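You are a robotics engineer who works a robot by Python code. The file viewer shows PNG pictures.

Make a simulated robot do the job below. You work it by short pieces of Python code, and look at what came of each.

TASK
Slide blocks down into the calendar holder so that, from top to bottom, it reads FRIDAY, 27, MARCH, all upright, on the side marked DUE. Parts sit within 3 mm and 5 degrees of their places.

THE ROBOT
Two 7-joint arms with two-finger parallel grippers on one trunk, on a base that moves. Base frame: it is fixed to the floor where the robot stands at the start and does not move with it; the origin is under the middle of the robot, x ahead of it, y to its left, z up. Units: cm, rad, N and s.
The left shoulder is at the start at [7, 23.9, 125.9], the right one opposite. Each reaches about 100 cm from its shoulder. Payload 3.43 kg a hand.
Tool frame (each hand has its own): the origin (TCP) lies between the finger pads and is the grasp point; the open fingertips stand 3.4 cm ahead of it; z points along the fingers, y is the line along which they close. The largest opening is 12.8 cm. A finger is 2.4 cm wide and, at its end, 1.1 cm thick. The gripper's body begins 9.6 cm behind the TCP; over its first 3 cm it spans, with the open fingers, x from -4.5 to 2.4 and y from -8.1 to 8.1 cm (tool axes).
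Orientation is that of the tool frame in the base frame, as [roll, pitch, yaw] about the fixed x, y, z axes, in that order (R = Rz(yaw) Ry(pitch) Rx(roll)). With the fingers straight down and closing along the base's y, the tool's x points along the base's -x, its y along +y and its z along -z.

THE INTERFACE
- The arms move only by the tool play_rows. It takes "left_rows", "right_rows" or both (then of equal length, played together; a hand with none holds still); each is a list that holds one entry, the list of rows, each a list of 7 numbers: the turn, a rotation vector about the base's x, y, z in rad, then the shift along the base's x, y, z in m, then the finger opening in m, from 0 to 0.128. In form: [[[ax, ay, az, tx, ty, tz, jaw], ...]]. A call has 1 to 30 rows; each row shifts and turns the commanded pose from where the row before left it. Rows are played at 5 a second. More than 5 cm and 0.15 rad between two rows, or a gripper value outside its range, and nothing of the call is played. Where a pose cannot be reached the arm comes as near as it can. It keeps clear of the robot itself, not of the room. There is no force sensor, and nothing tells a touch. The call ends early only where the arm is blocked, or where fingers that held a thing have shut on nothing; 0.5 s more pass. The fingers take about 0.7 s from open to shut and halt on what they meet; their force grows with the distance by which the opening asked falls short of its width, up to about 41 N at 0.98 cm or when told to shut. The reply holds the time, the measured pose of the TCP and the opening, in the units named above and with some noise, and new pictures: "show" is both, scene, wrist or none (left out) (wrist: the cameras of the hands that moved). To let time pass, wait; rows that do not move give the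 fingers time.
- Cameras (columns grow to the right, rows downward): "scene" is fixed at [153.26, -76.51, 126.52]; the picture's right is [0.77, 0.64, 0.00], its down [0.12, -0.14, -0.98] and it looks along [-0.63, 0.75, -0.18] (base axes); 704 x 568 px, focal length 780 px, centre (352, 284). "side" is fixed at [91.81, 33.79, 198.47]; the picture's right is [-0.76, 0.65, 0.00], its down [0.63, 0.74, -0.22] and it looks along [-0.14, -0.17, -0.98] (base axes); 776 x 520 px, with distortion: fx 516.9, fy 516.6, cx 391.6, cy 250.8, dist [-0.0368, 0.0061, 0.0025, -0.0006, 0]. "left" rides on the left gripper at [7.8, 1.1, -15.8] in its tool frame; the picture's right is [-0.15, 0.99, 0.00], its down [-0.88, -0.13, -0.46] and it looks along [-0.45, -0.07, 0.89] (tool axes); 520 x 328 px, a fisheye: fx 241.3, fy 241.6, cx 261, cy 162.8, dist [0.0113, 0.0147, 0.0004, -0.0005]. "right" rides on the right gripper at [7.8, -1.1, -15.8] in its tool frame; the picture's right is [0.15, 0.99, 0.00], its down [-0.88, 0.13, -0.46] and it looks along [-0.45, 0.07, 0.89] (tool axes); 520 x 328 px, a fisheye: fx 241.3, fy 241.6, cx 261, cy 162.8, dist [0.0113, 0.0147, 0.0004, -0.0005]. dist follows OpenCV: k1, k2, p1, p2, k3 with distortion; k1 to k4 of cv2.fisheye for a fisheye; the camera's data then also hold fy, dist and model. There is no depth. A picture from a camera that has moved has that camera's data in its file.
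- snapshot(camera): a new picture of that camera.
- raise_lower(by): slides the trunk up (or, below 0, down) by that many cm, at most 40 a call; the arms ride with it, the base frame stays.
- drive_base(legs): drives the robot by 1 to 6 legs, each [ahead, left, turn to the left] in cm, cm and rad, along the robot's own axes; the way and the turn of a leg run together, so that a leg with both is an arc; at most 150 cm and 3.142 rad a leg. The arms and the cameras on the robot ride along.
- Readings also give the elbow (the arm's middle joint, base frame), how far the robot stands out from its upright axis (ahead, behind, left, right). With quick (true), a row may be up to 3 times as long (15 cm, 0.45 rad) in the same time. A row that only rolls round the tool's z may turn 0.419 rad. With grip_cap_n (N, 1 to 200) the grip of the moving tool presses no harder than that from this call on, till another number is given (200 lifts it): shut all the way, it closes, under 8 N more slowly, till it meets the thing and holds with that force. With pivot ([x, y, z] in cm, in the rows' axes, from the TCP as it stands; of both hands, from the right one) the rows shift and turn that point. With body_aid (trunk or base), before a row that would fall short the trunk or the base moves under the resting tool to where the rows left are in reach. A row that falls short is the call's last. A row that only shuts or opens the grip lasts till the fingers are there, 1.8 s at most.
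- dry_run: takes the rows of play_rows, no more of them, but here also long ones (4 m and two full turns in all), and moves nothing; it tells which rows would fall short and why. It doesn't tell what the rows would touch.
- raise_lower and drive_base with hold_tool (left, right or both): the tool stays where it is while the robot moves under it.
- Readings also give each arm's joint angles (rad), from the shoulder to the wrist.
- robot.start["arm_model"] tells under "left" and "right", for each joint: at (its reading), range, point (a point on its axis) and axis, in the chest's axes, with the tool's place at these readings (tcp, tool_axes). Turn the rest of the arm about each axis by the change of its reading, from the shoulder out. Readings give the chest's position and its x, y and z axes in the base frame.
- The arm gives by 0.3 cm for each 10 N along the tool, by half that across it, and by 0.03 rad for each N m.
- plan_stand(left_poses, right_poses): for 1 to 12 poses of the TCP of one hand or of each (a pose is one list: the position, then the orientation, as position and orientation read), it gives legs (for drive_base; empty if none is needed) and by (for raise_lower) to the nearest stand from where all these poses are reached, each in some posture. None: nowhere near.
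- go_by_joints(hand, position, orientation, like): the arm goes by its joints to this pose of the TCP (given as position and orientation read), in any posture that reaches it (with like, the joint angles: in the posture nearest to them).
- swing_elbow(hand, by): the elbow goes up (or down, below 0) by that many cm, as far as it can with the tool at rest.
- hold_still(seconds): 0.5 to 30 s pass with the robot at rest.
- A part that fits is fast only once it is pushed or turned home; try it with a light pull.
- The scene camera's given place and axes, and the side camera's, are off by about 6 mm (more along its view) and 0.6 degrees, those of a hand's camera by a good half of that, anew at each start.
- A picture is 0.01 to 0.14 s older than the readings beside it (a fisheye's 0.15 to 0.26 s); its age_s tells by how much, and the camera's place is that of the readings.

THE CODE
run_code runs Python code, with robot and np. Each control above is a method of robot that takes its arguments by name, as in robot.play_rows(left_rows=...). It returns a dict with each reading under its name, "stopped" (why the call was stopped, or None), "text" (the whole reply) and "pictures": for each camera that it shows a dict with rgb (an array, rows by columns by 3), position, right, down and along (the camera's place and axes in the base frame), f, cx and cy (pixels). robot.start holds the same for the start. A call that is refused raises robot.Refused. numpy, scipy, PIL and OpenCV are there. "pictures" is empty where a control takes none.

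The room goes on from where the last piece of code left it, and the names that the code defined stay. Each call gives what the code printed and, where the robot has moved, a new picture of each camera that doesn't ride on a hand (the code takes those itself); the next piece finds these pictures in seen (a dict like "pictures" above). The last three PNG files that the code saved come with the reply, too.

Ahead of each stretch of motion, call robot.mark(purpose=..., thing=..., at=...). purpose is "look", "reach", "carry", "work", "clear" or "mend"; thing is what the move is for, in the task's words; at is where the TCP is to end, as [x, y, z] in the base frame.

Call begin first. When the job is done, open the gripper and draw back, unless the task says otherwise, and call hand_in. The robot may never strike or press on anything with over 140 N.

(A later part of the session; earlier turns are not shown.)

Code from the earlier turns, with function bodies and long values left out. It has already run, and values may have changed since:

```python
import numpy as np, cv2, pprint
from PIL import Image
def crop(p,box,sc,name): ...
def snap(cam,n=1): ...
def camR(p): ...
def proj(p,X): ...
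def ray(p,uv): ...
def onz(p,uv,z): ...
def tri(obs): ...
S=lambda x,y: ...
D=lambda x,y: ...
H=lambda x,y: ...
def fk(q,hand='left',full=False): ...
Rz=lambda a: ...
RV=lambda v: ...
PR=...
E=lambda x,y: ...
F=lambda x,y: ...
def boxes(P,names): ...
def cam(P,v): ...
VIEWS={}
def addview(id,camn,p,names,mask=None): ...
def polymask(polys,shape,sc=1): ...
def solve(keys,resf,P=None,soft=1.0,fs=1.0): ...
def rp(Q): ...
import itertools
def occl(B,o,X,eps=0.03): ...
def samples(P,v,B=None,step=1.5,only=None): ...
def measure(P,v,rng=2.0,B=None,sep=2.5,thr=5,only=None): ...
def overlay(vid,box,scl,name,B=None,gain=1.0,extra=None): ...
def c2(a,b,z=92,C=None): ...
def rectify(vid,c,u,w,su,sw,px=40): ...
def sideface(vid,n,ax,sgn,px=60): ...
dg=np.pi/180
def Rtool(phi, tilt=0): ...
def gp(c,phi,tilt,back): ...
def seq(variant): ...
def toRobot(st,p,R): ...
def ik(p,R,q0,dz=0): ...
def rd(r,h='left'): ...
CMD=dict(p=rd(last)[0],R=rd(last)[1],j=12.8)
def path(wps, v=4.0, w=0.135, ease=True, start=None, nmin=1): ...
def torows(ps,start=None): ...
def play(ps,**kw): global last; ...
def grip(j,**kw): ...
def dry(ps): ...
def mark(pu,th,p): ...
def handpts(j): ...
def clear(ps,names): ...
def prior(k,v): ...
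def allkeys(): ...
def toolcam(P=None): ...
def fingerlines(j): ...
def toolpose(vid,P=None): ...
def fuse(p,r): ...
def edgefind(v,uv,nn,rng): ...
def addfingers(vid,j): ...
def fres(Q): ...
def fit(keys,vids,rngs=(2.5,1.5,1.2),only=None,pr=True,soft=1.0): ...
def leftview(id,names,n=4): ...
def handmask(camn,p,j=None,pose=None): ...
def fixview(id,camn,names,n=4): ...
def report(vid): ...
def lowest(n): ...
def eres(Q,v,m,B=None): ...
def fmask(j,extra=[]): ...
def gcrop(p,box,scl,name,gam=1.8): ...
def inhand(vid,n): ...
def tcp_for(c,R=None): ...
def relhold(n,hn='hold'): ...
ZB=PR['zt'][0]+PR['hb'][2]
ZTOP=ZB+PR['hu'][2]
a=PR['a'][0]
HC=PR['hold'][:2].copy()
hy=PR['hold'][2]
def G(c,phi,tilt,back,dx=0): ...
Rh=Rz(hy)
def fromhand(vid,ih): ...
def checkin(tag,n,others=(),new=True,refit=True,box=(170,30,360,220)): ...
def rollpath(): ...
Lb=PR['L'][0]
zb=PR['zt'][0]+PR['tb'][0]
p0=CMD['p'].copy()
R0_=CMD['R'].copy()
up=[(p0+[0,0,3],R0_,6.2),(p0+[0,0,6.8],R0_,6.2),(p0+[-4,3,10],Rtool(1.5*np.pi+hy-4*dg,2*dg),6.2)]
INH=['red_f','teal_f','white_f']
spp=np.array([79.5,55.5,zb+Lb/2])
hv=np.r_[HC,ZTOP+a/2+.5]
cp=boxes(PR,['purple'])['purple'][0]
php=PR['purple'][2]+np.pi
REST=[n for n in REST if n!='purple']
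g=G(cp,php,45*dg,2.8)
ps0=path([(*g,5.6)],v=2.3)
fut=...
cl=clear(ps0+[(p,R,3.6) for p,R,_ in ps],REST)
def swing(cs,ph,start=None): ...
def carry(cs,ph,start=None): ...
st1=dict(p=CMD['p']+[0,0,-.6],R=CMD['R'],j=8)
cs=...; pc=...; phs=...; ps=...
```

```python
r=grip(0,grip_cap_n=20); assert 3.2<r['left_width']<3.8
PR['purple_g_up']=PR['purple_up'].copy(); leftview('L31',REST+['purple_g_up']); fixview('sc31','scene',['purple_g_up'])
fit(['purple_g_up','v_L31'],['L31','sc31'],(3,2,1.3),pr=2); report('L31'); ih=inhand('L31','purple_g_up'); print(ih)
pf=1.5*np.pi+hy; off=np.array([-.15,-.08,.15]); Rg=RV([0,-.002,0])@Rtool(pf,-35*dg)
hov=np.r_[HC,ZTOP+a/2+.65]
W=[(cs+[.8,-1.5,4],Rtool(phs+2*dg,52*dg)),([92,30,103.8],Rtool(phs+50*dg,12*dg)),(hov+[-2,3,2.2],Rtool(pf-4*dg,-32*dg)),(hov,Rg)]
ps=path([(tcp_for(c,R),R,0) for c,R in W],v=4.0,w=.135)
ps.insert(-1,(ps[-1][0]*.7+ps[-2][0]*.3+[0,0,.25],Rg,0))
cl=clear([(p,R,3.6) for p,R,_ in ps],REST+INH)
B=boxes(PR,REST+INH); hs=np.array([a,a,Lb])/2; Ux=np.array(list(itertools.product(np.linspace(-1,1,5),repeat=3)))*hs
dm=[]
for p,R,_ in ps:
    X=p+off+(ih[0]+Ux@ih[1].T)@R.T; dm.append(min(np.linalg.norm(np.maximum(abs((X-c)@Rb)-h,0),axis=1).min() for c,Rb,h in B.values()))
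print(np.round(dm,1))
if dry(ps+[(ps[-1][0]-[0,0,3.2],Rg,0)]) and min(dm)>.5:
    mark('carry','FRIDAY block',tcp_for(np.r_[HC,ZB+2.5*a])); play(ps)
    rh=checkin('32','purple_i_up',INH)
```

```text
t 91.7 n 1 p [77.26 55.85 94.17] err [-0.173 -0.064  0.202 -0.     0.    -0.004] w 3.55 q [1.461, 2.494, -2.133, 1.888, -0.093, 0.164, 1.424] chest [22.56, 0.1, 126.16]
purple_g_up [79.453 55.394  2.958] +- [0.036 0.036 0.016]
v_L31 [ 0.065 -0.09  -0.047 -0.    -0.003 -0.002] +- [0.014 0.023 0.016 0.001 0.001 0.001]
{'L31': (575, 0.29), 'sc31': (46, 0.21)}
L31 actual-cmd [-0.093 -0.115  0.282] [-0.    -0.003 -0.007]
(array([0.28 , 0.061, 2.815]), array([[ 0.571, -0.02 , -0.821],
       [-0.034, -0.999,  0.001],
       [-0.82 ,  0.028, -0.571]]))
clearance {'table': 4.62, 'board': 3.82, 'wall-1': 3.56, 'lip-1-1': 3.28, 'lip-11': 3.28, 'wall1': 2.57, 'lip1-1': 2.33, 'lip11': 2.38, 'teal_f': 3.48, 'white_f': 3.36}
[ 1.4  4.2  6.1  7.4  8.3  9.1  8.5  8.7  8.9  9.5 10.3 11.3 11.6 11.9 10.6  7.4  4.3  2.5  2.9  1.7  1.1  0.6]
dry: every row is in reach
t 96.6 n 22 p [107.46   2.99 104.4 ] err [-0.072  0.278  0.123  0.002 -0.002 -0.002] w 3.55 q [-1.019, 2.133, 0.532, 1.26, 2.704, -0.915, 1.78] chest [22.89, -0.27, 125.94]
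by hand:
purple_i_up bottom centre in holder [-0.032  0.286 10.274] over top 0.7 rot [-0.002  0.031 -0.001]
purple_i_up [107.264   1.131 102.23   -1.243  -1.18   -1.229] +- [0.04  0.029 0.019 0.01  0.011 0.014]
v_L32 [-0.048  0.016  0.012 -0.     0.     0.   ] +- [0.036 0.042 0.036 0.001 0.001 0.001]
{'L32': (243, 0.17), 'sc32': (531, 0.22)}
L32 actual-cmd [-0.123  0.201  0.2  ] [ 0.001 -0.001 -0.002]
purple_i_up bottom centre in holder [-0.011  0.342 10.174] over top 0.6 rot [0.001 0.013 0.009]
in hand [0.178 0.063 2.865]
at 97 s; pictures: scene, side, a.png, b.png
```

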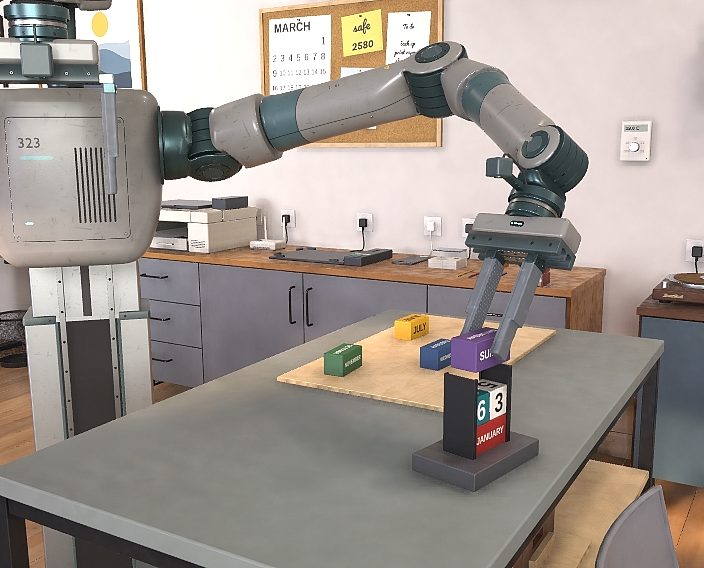

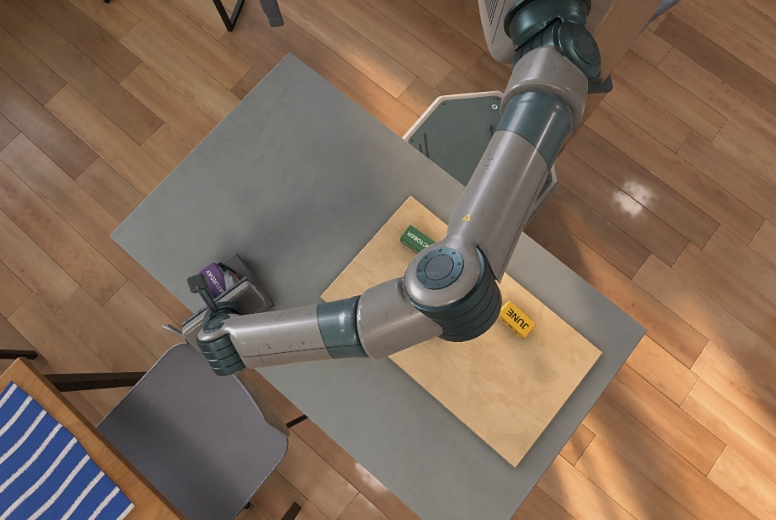

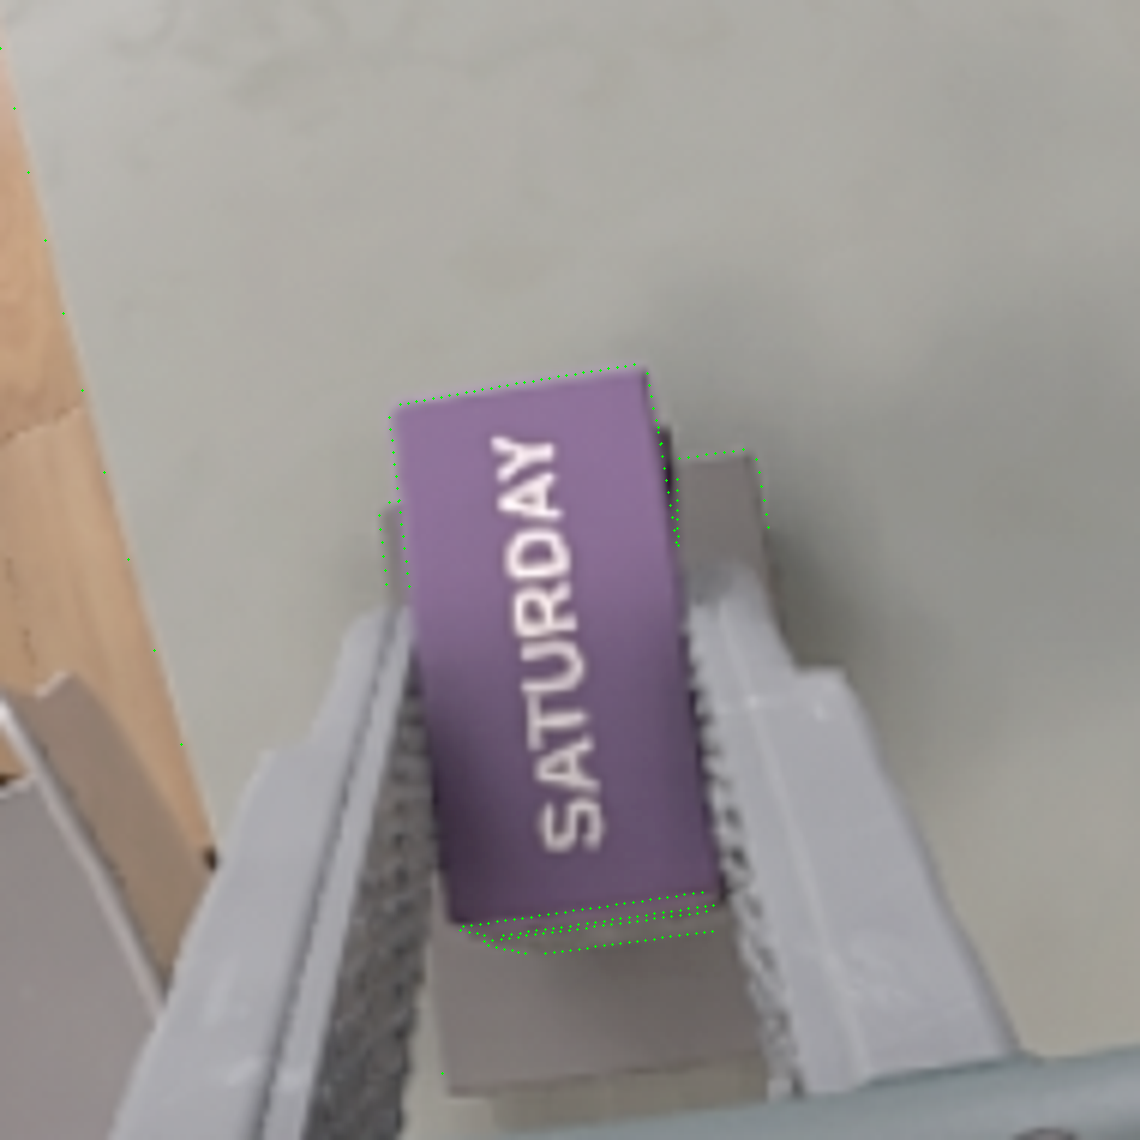

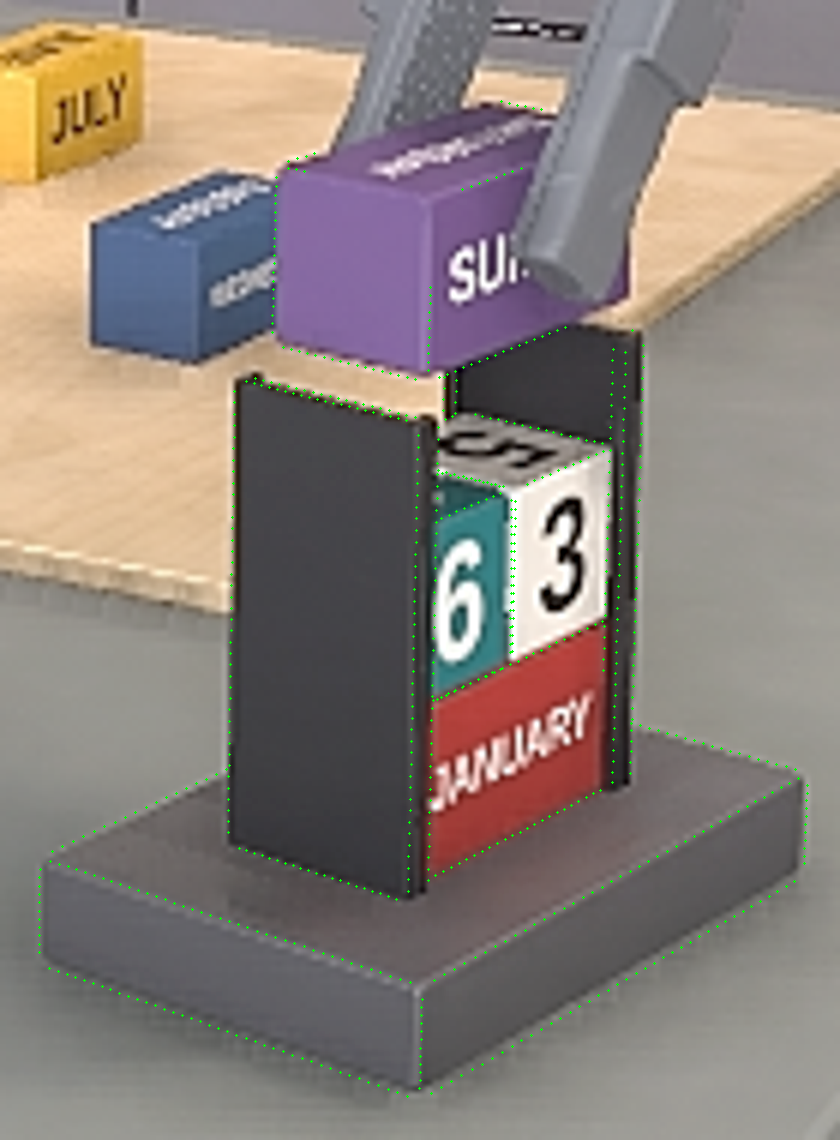

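```python
ih=inhand('L32','purple_i_up'); ih=(np.array([ih[0][0],0.01,ih[0][2]]),ih[1])
R_=CMD['R']; p0=CMD['p']+Rh@[-.02,-.27,0]
play([(p0+[0,0,-z],R_,0) for z in(.2,.4)])
rh=checkin('33','purple_j_up',INH)
fixview('R33','right',REST+INH+['purple_j_up'])
VIEWS['sc33']['mask']=polymask([[(405+510/6,310+255/6),(405+590/6,310+305/6),(405+760/6,310),(405+640/6,310)],[(405+320/6,310+150/6),(405+480/6,310+110/6),(405+520/6,310),(405+380/6,310)]],(568,704))
fit(['purple_j_up','v_L33','v_R33'],['L33','sc33','R33'],(1.8,1.3),pr=2); relhold('purple_j_up'); print(inhand('L33','purple_j_up'))
overlay('sc33',(430,320,530,400),12,'b.png',gain=1.3); gcrop(VIEWS['L33']['p'],(220,80,310,220),9,'a.png',1.1); overlay('R33',(385,140,485,250),9,'c.png')
```

```text
t 97.4 n 2 p [107.45   2.48 103.94] err [-0.049  0.037  0.063  0.002 -0.002 -0.002] w 3.55 q [-1.031, 2.14, 0.538, 1.258, 2.707, -0.906, 1.778] chest [22.89, -0.26, 125.94]
by hand:
purple_j_up bottom centre in holder [ 0.113 -0.04   9.769] over top 0.19 rot [0.001 0.013 0.009]
purple_j_up [107.354   0.763 101.857  -1.25   -1.181  -1.243] +- [0.038 0.034 0.024 0.013 0.013 0.014]
v_L33 [ 0.017 -0.024  0.081 -0.001  0.    -0.   ] +- [0.038 0.044 0.037 0.001 0.001 0.001]
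{'L33': (233, 0.17), 'sc33': (503, 0.21)}
L33 actual-cmd [-0.042  0.076  0.199] [ 0.001 -0.001 -0.003]
purple_j_up bottom centre in holder [ 0.11  -0.026  9.802] over top 0.23 rot [-0.001  0.005 -0.003]
in hand [0.173 0.021 2.826]
purple_j_up [107.359   0.765 101.866  -1.253  -1.189  -1.244] +- [0.028 0.031 0.019 0.008 0.011 0.009]
v_L33 [ 0.014 -0.023  0.081 -0.001  0.    -0.   ] +- [0.035 0.043 0.037 0.001 0.001 0.001]
v_R33 [ 0.016 -0.    -0.018 -0.     0.    -0.001] +- [0.055 0.055 0.054 0.001 0.001 0.001]
{'L33': (234, 0.16), 'sc33': (542, 0.18), 'R33': (355, 0.24)}
purple_j_up bottom centre in holder [ 0.123 -0.033  9.811] over top 0.23 rot [-0.006  0.    -0.004]
(array([0.176, 0.014, 2.818]), array([[ 0.567, -0.001, -0.824],
       [-0.004, -1.   , -0.001],
       [-0.824,  0.004, -0.567]]))
at 97 s; pictures: scene, side, b.png, a.png, c.png
```

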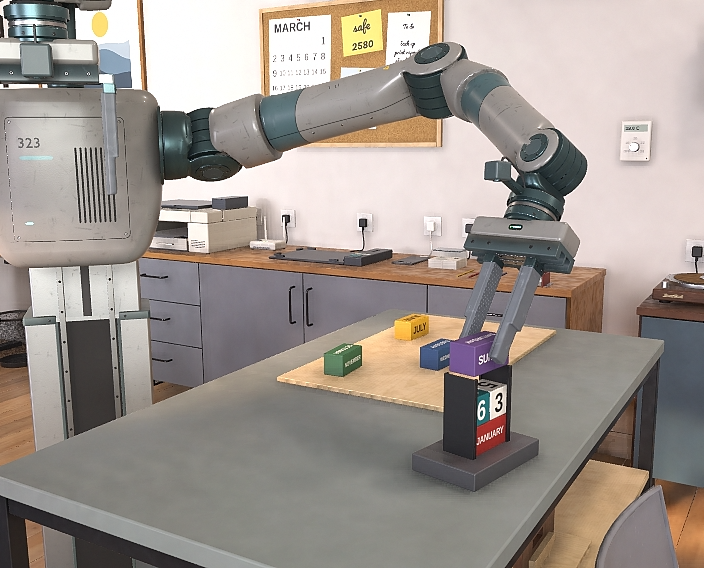

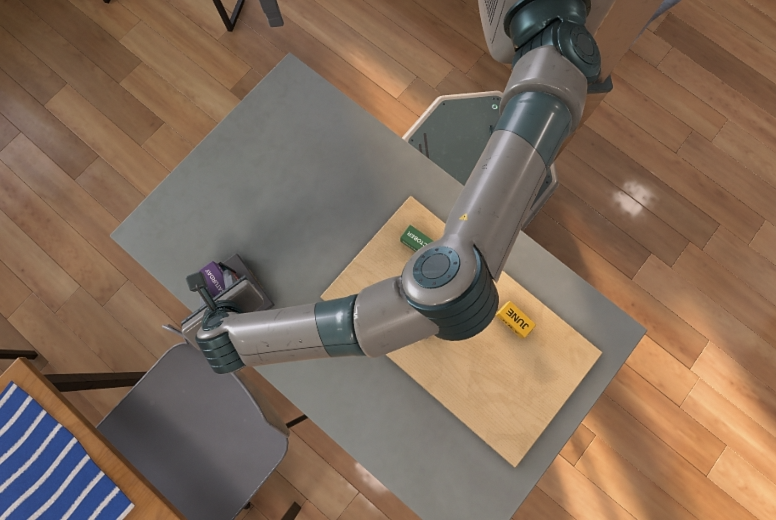

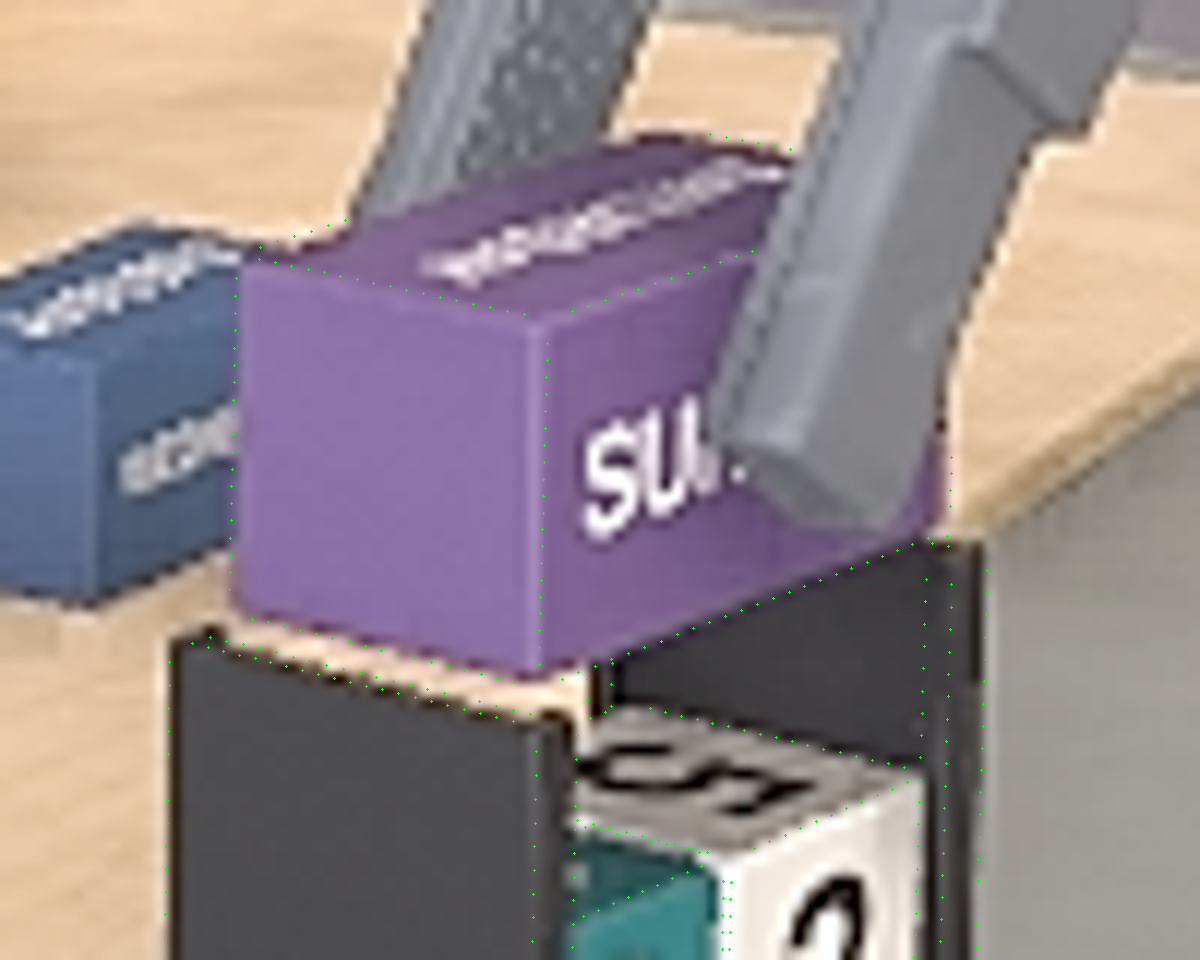

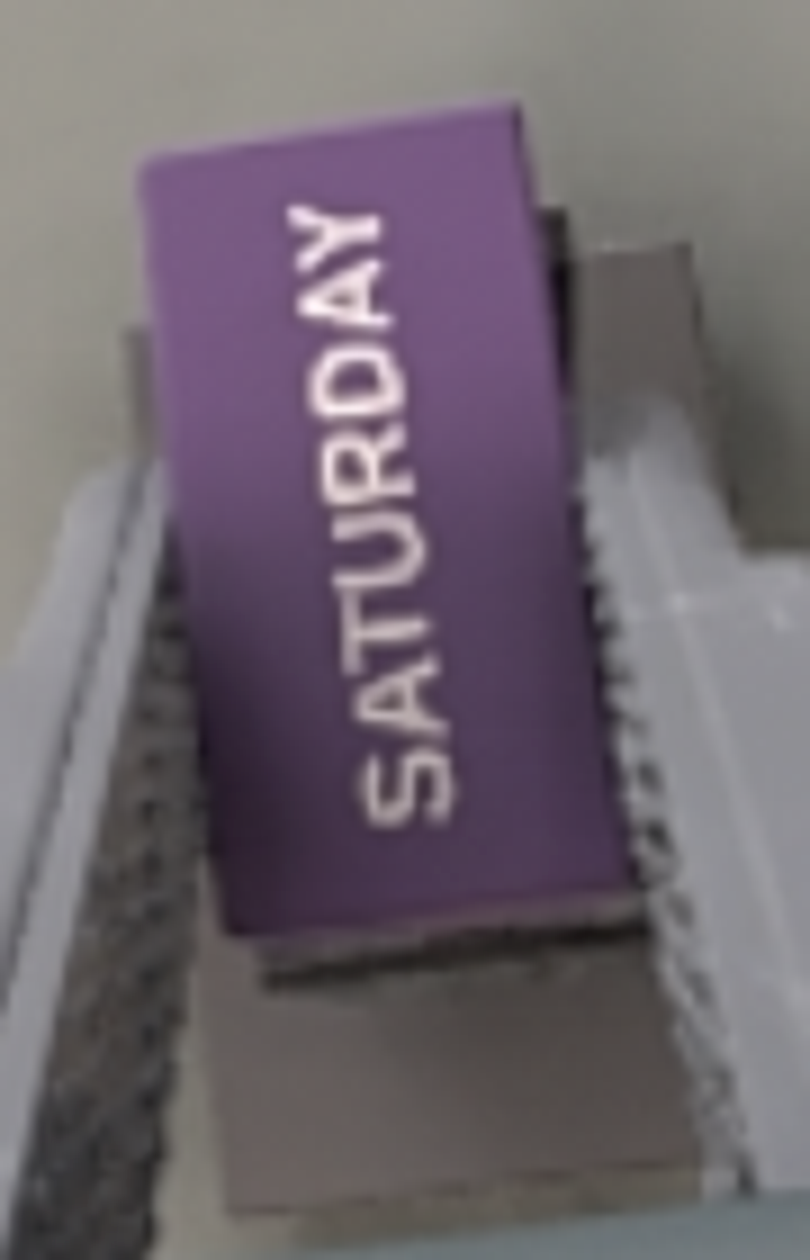

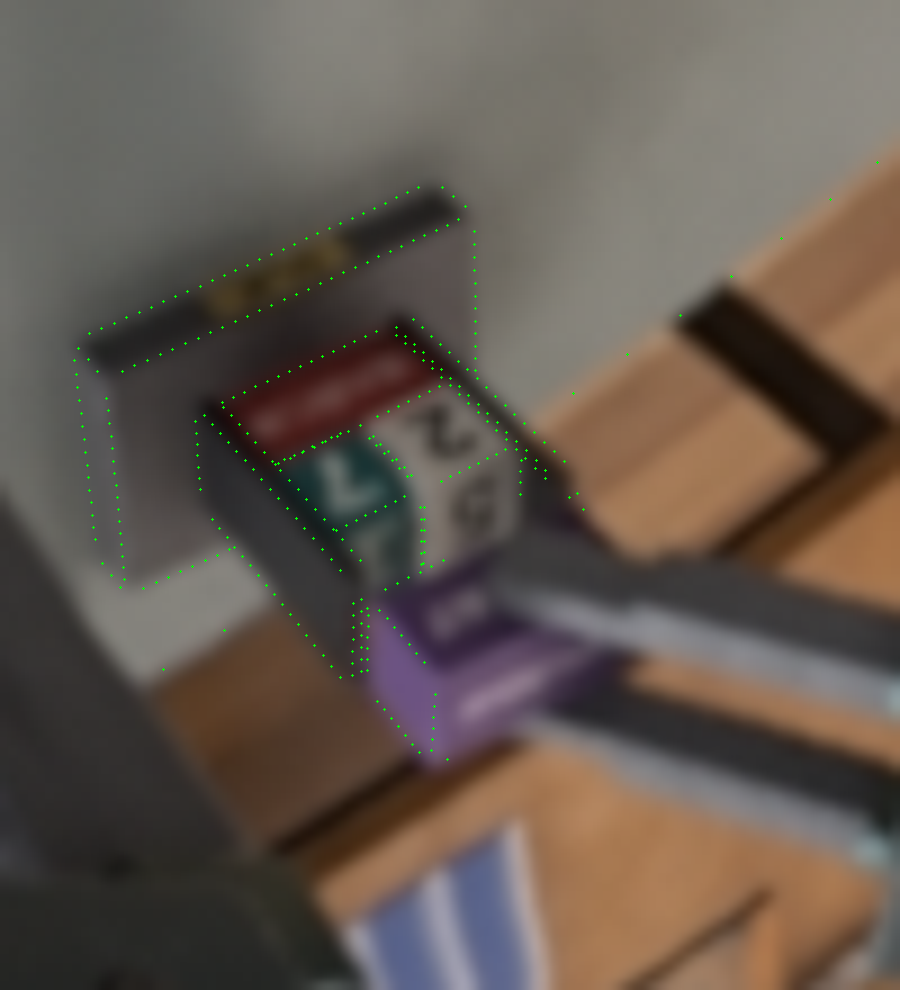

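```python
ih=inhand('L33','purple_j_up')
R_=RV([0,0,.002])@CMD['R']; p0=CMD['p']+Rh@[-.11,.02,0]
play([(p0+[0,0,-z],R_,0) for z in(.02,.15,.35,.6,.85)])
rh=checkin('34','purple_k_up',INH)
if rh[0][2]<9.2 and np.linalg.norm(inhand('L34','purple_k_up')[0]-ih[0])<.15 and abs(rh[1]).max()<.04:
    p0=CMD['p']+Rh@[-rh[0][0]*.6,-rh[0][1]*.6,0]
    play(path([(p0+[0,0,-(rh[0][2]-2*a+.05)],R_,0)],v=.9))
    rh=checkin('35','purple_f_up',INH)
```

```text
t 99.3 n 5 p [107.28   2.52 103.2 ] err [-0.11   0.052  0.173  0.004 -0.004 -0.001] w 3.55 q [-1.044, 2.135, 0.538, 1.271, 2.705, -0.885, 1.775] chest [22.9, -0.24, 125.94]
by hand:
purple_k_up bottom centre in holder [-0.034 -0.089  8.925] over top -0.65 rot [-0.007 -0.002 -0.001]
purple_k_up [107.183   0.709 100.933  -1.256  -1.174  -1.236] +- [0.036 0.03  0.023 0.012 0.013 0.013]
v_L34 [-0.043 -0.056 -0.059 -0.002 -0.    -0.001] +- [0.037 0.043 0.035 0.001 0.001 0.001]
{'L34': (226, 0.17), 'sc34': (487, 0.24)}
L34 actual-cmd [-0.117 -0.003  0.144] [ 0.001 -0.004 -0.002]
purple_k_up bottom centre in holder [-0.076 -0.09   8.878] over top -0.7 rot [-0.002  0.015 -0.004]
in hand [0.161 0.017 2.842]
t 100.6 n 4 p [107.24   2.63 101.54] err [-0.199  0.11   0.266  0.003 -0.002 -0.002] w 3.55 q [-1.086, 2.135, 0.552, 1.26, 2.716, -0.869, 1.752] chest [22.87, -0.23, 125.94]
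by hand:
purple_f_up bottom centre in holder [-0.05  -0.014  7.296] over top -2.28 rot [-0.007 -0.002 -0.002]
purple_f_up [107.194   0.772  99.285  -1.278  -1.159  -1.239] +- [0.05  0.027 0.028 0.019 0.017 0.018]
v_L35 [-0.003 -0.004  0.018 -0.002 -0.001  0.   ] +- [0.039 0.029 0.036 0.001 0.001 0.001]
{'L35': (203, 0.16), 'sc35': (430, 0.23)}
L35 actual-cmd [-0.177  0.029  0.289] [ 0.    -0.004 -0.003]
purple_f_up bottom centre in holder [-0.089 -0.034  7.23 ] over top -2.35 rot [-0.006  0.026 -0.022]
in hand [ 0.152 -0.008  2.887]
at 101 s; pictures: scene, side, a.png, b.png
```

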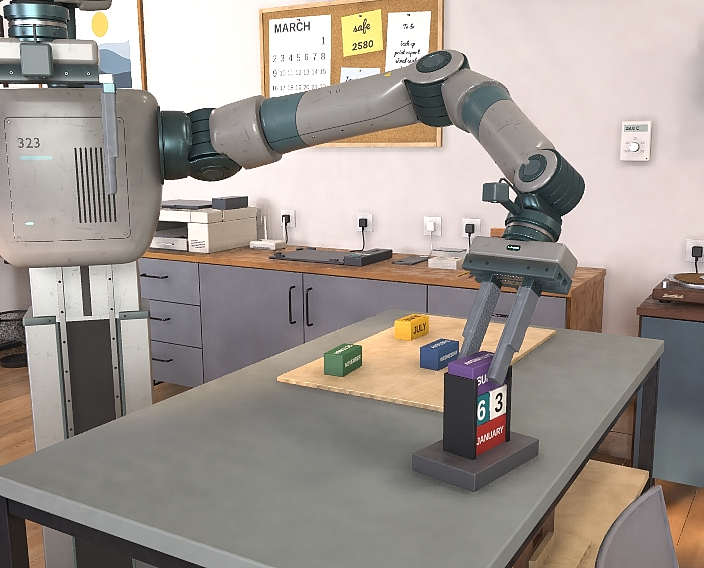

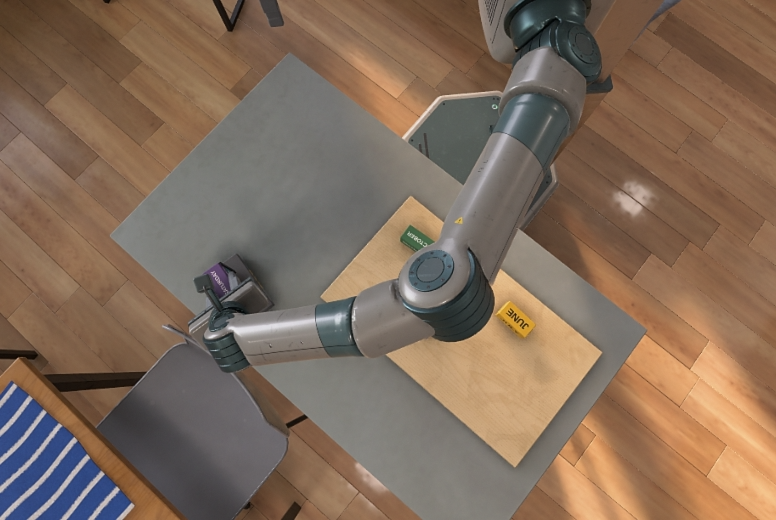

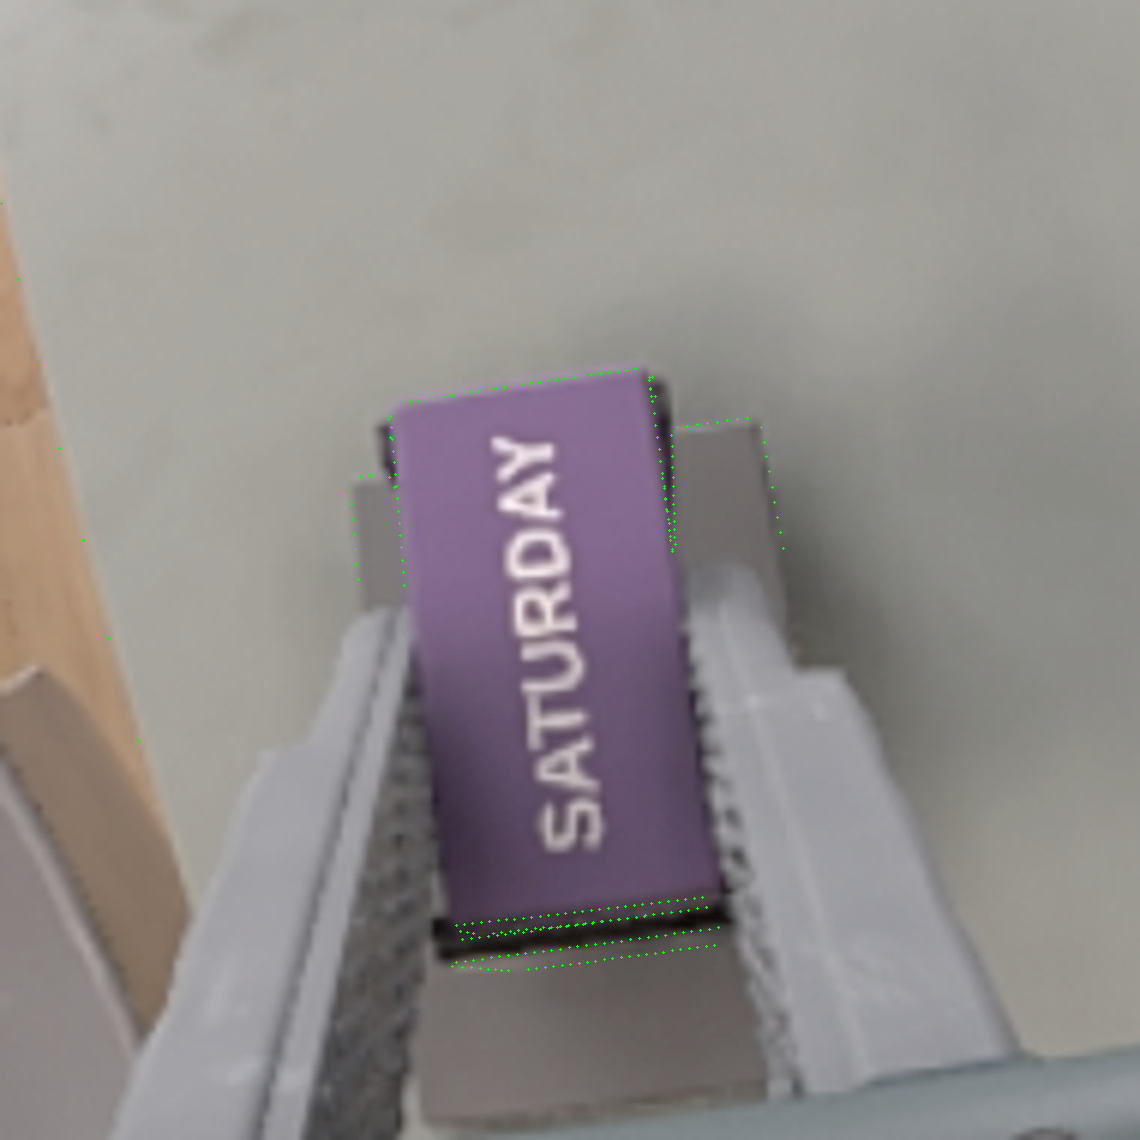

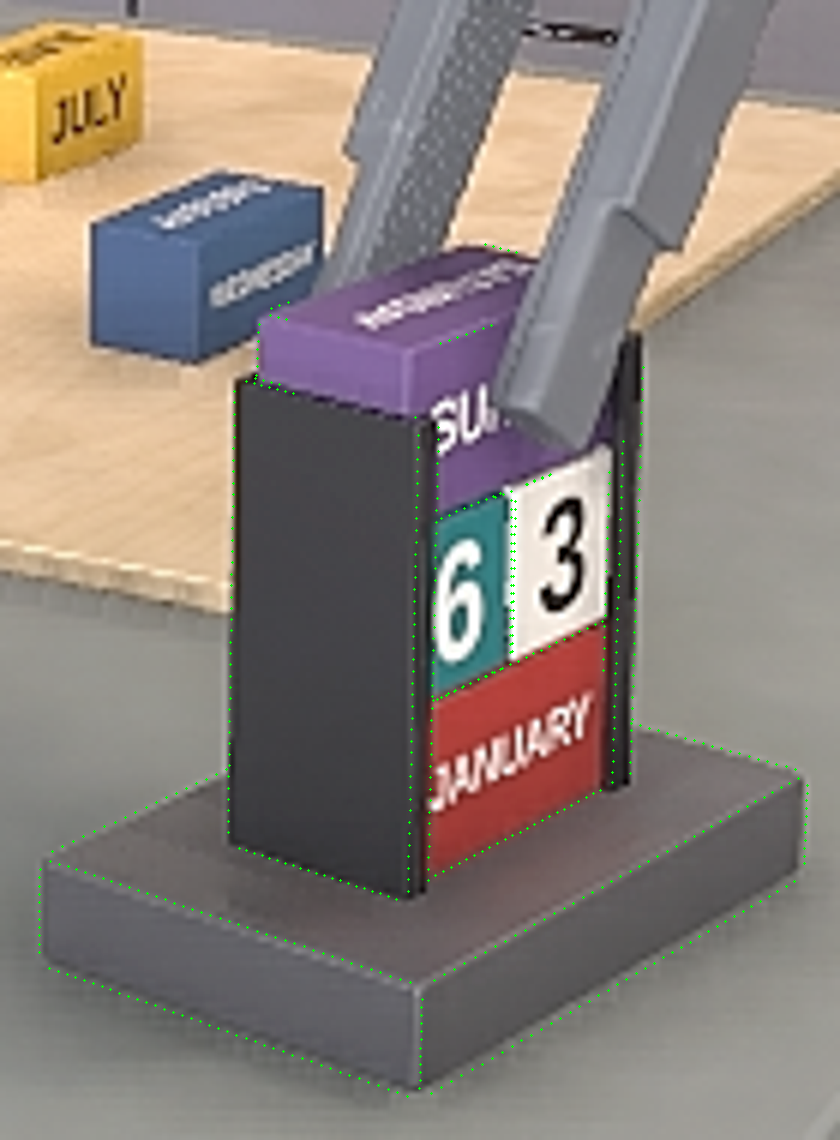

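```python
INH=['red_f','teal_f','white_f','purple_f_up']
p0=CMD['p'].copy(); R0_=CMD['R'].copy()
ps=path([(p0+[0,.4,3],R0_,6.5),(p0+[0,1,5.5],R0_,6.5),(p0+[-4,1.5,8],R0_,6.5),(np.array([85,5,109.3]),R0_,6.5)],v=4,start=dict(p=p0,R=R0_,j=6.5))
cl=clear(ps,REST+INH)
if dry(ps) and min(cl.values())>.5:
    mark('clear','FRIDAY block',ps[-1][0]); grip(6.5); play(ps)
    leftview('L36',REST+INH); fixview('sc36','scene',REST+INH); fixview('R36','right',REST+INH); fixview('sd36','side',['hold']+INH)
    fit(['v_L36','v_R36'],['L36','R36'],(3,2,1.3),pr=False)
    old={k:PR[k].copy() for k in('hold','green','blue','yellow')}
    fit(INH+list(old)+['v_L36'],['L36','sc36','R36','sd36'],(1.8,1.3),soft=.05,pr=False)
    for n in INH: relhold(n)
    print({k:PR[k]-old[k] for k in old})
    c,R,h=boxes(PR,['hold'])['hbase']
    im=np.hstack([rectify(v,c-R[:,0]*1.8+[0,0,4],-R[:,1],R[:,2],14,22,35) for v in('L36','R36')]); Image.fromarray((255*(im/255.)**.75).astype(np.uint8)).save('a.png')
    crop(VIEWS['L36']['p'],(0,0,520,328),3,'b.png'); crop(VIEWS['sc36']['p'],(405,330,545,500),6,'c.png')
```

```text
clearance {'wall-1': 3.06, 'lip-1-1': 2.73, 'lip-11': 2.84, 'wall1': 2.3, 'lip1-1': 2.02, 'lip11': 2.14, 'teal_f': 2.69, 'white_f': 2.46, 'purple_f_up': 1.32}
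dry: every row is in reach
t 101.2 n 1 p [107.29   2.38 101.48] err [-0.149 -0.14   0.206  0.003 -0.001 -0.001] w 6.53 q [-1.086, 2.135, 0.553, 1.262, 2.717, -0.869, 1.752] chest [22.86, -0.26, 125.94]
t 103.6 n 9 p [ 84.79   4.72 109.56] err [-0.21  -0.28   0.26   0.003 -0.002  0.   ] w 6.53 q [-0.101, 1.887, -0.061, 2.136, 2.14, -0.744, 2.457] chest [22.75, -0.14, 126.01]
red_f bottom centre in holder [0.144 0.027 0.025] over top -9.55 rot [ 0.01  -0.045 -0.007]
teal_f bottom centre in holder [ 0.012 -1.877  3.608] over top -5.97 rot [-0.005 -0.028  0.001]
white_f bottom centre in holder [-0.027  1.848  3.605] over top -5.97 rot [ 0.004 -0.007 -0.02 ]
purple_f_up bottom centre in holder [-0.048 -0.048  7.188] over top -2.39 rot [-0.005  0.016 -0.009]
{'hold': array([ 0.001, -0.009,  0.003]), 'green': array([ 0.002, -0.01 , -0.003]), 'blue': array([-0.002, -0.015, -0.002]), 'yellow': array([0.021, 0.008, 0.009])}
at 104 s; pictures: scene, side, a.png, b.png, c.png
```

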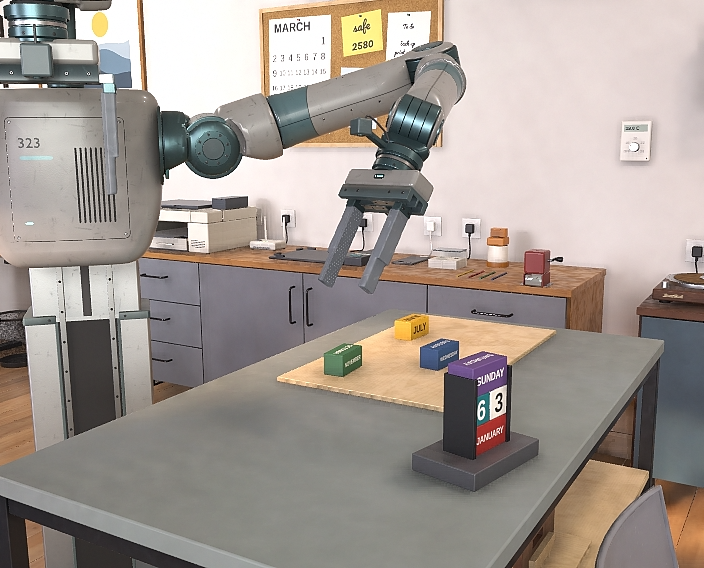

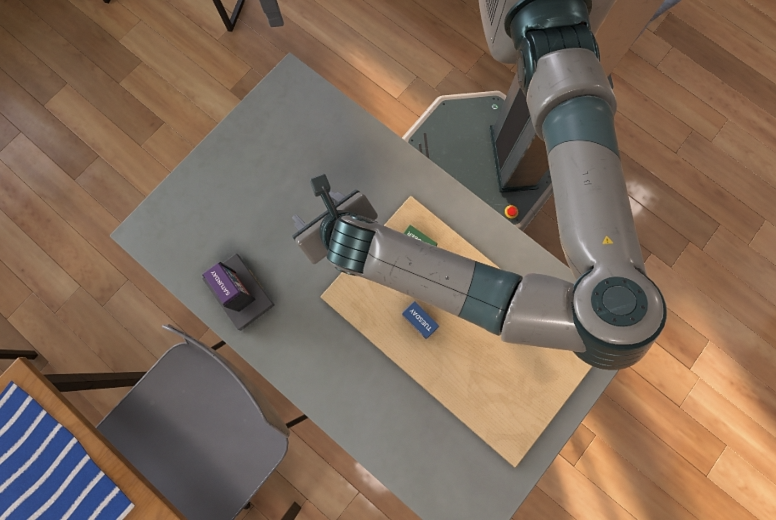

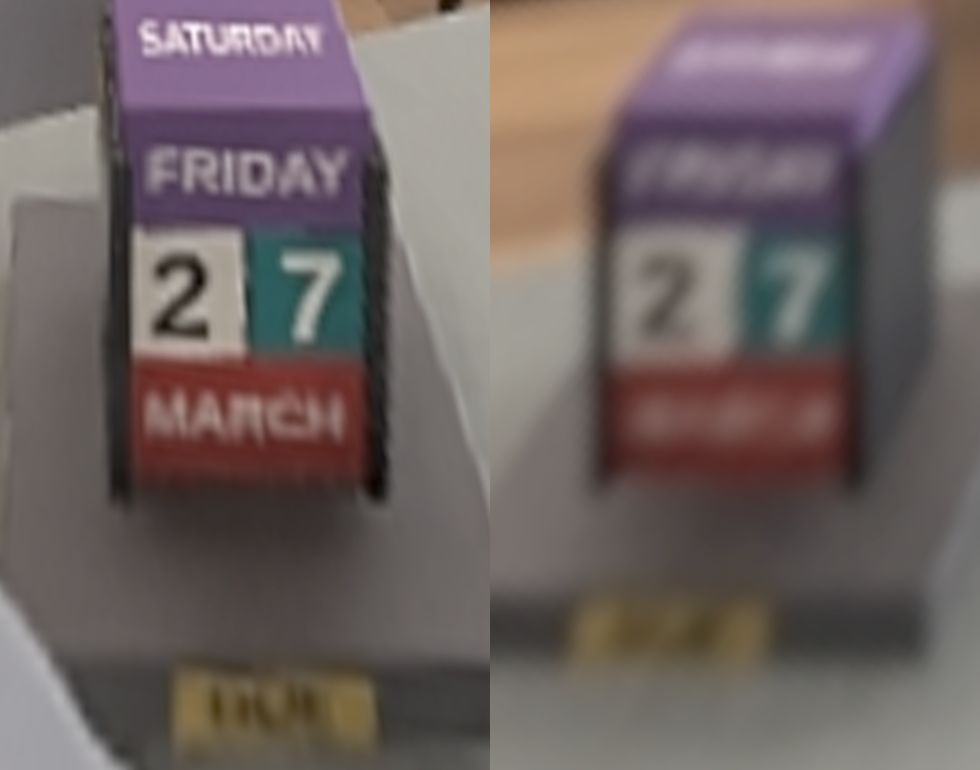

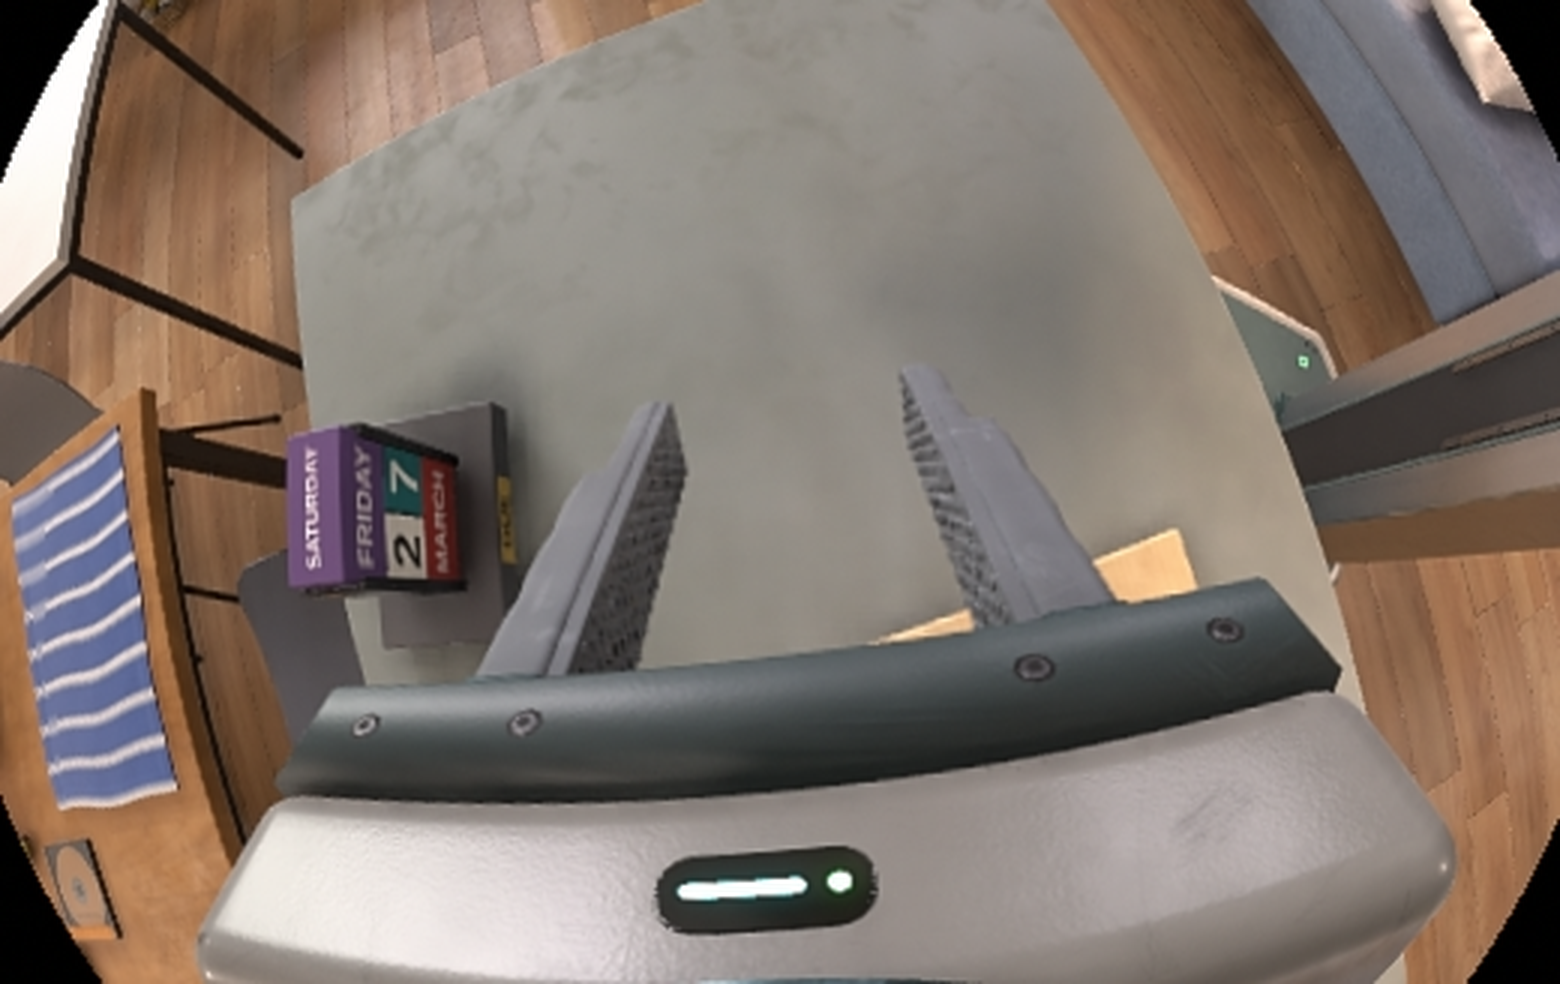

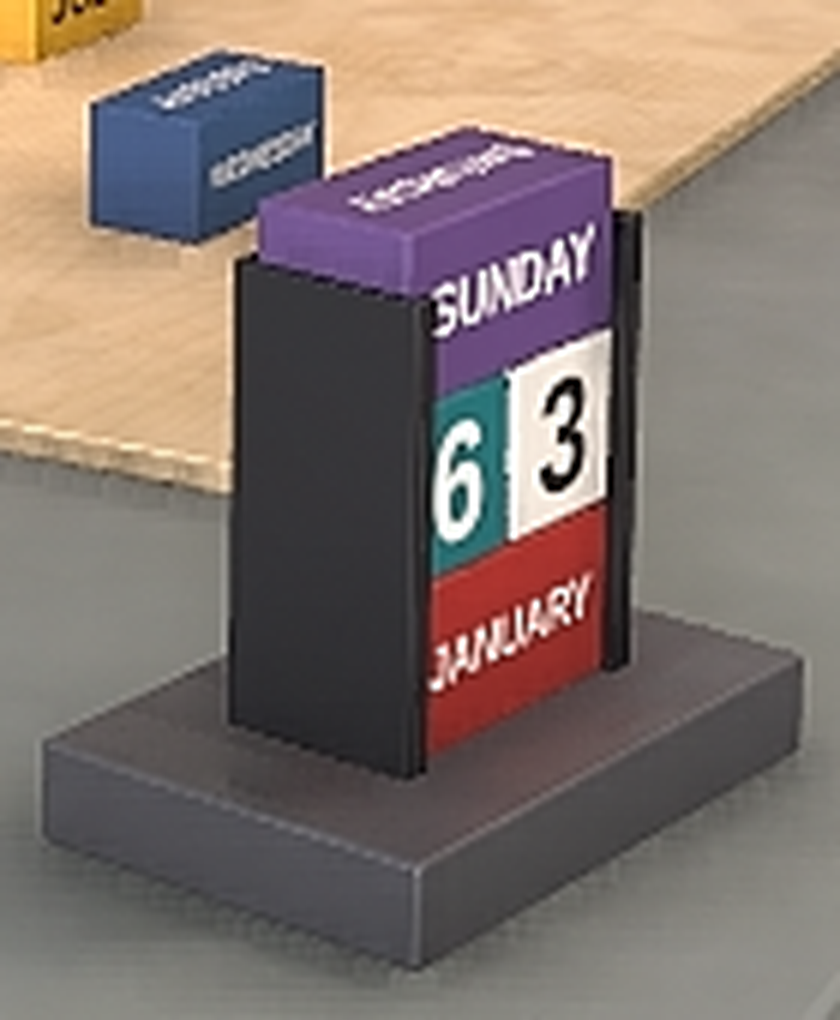

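Request:
hand_in()

```text
Handed in.
```

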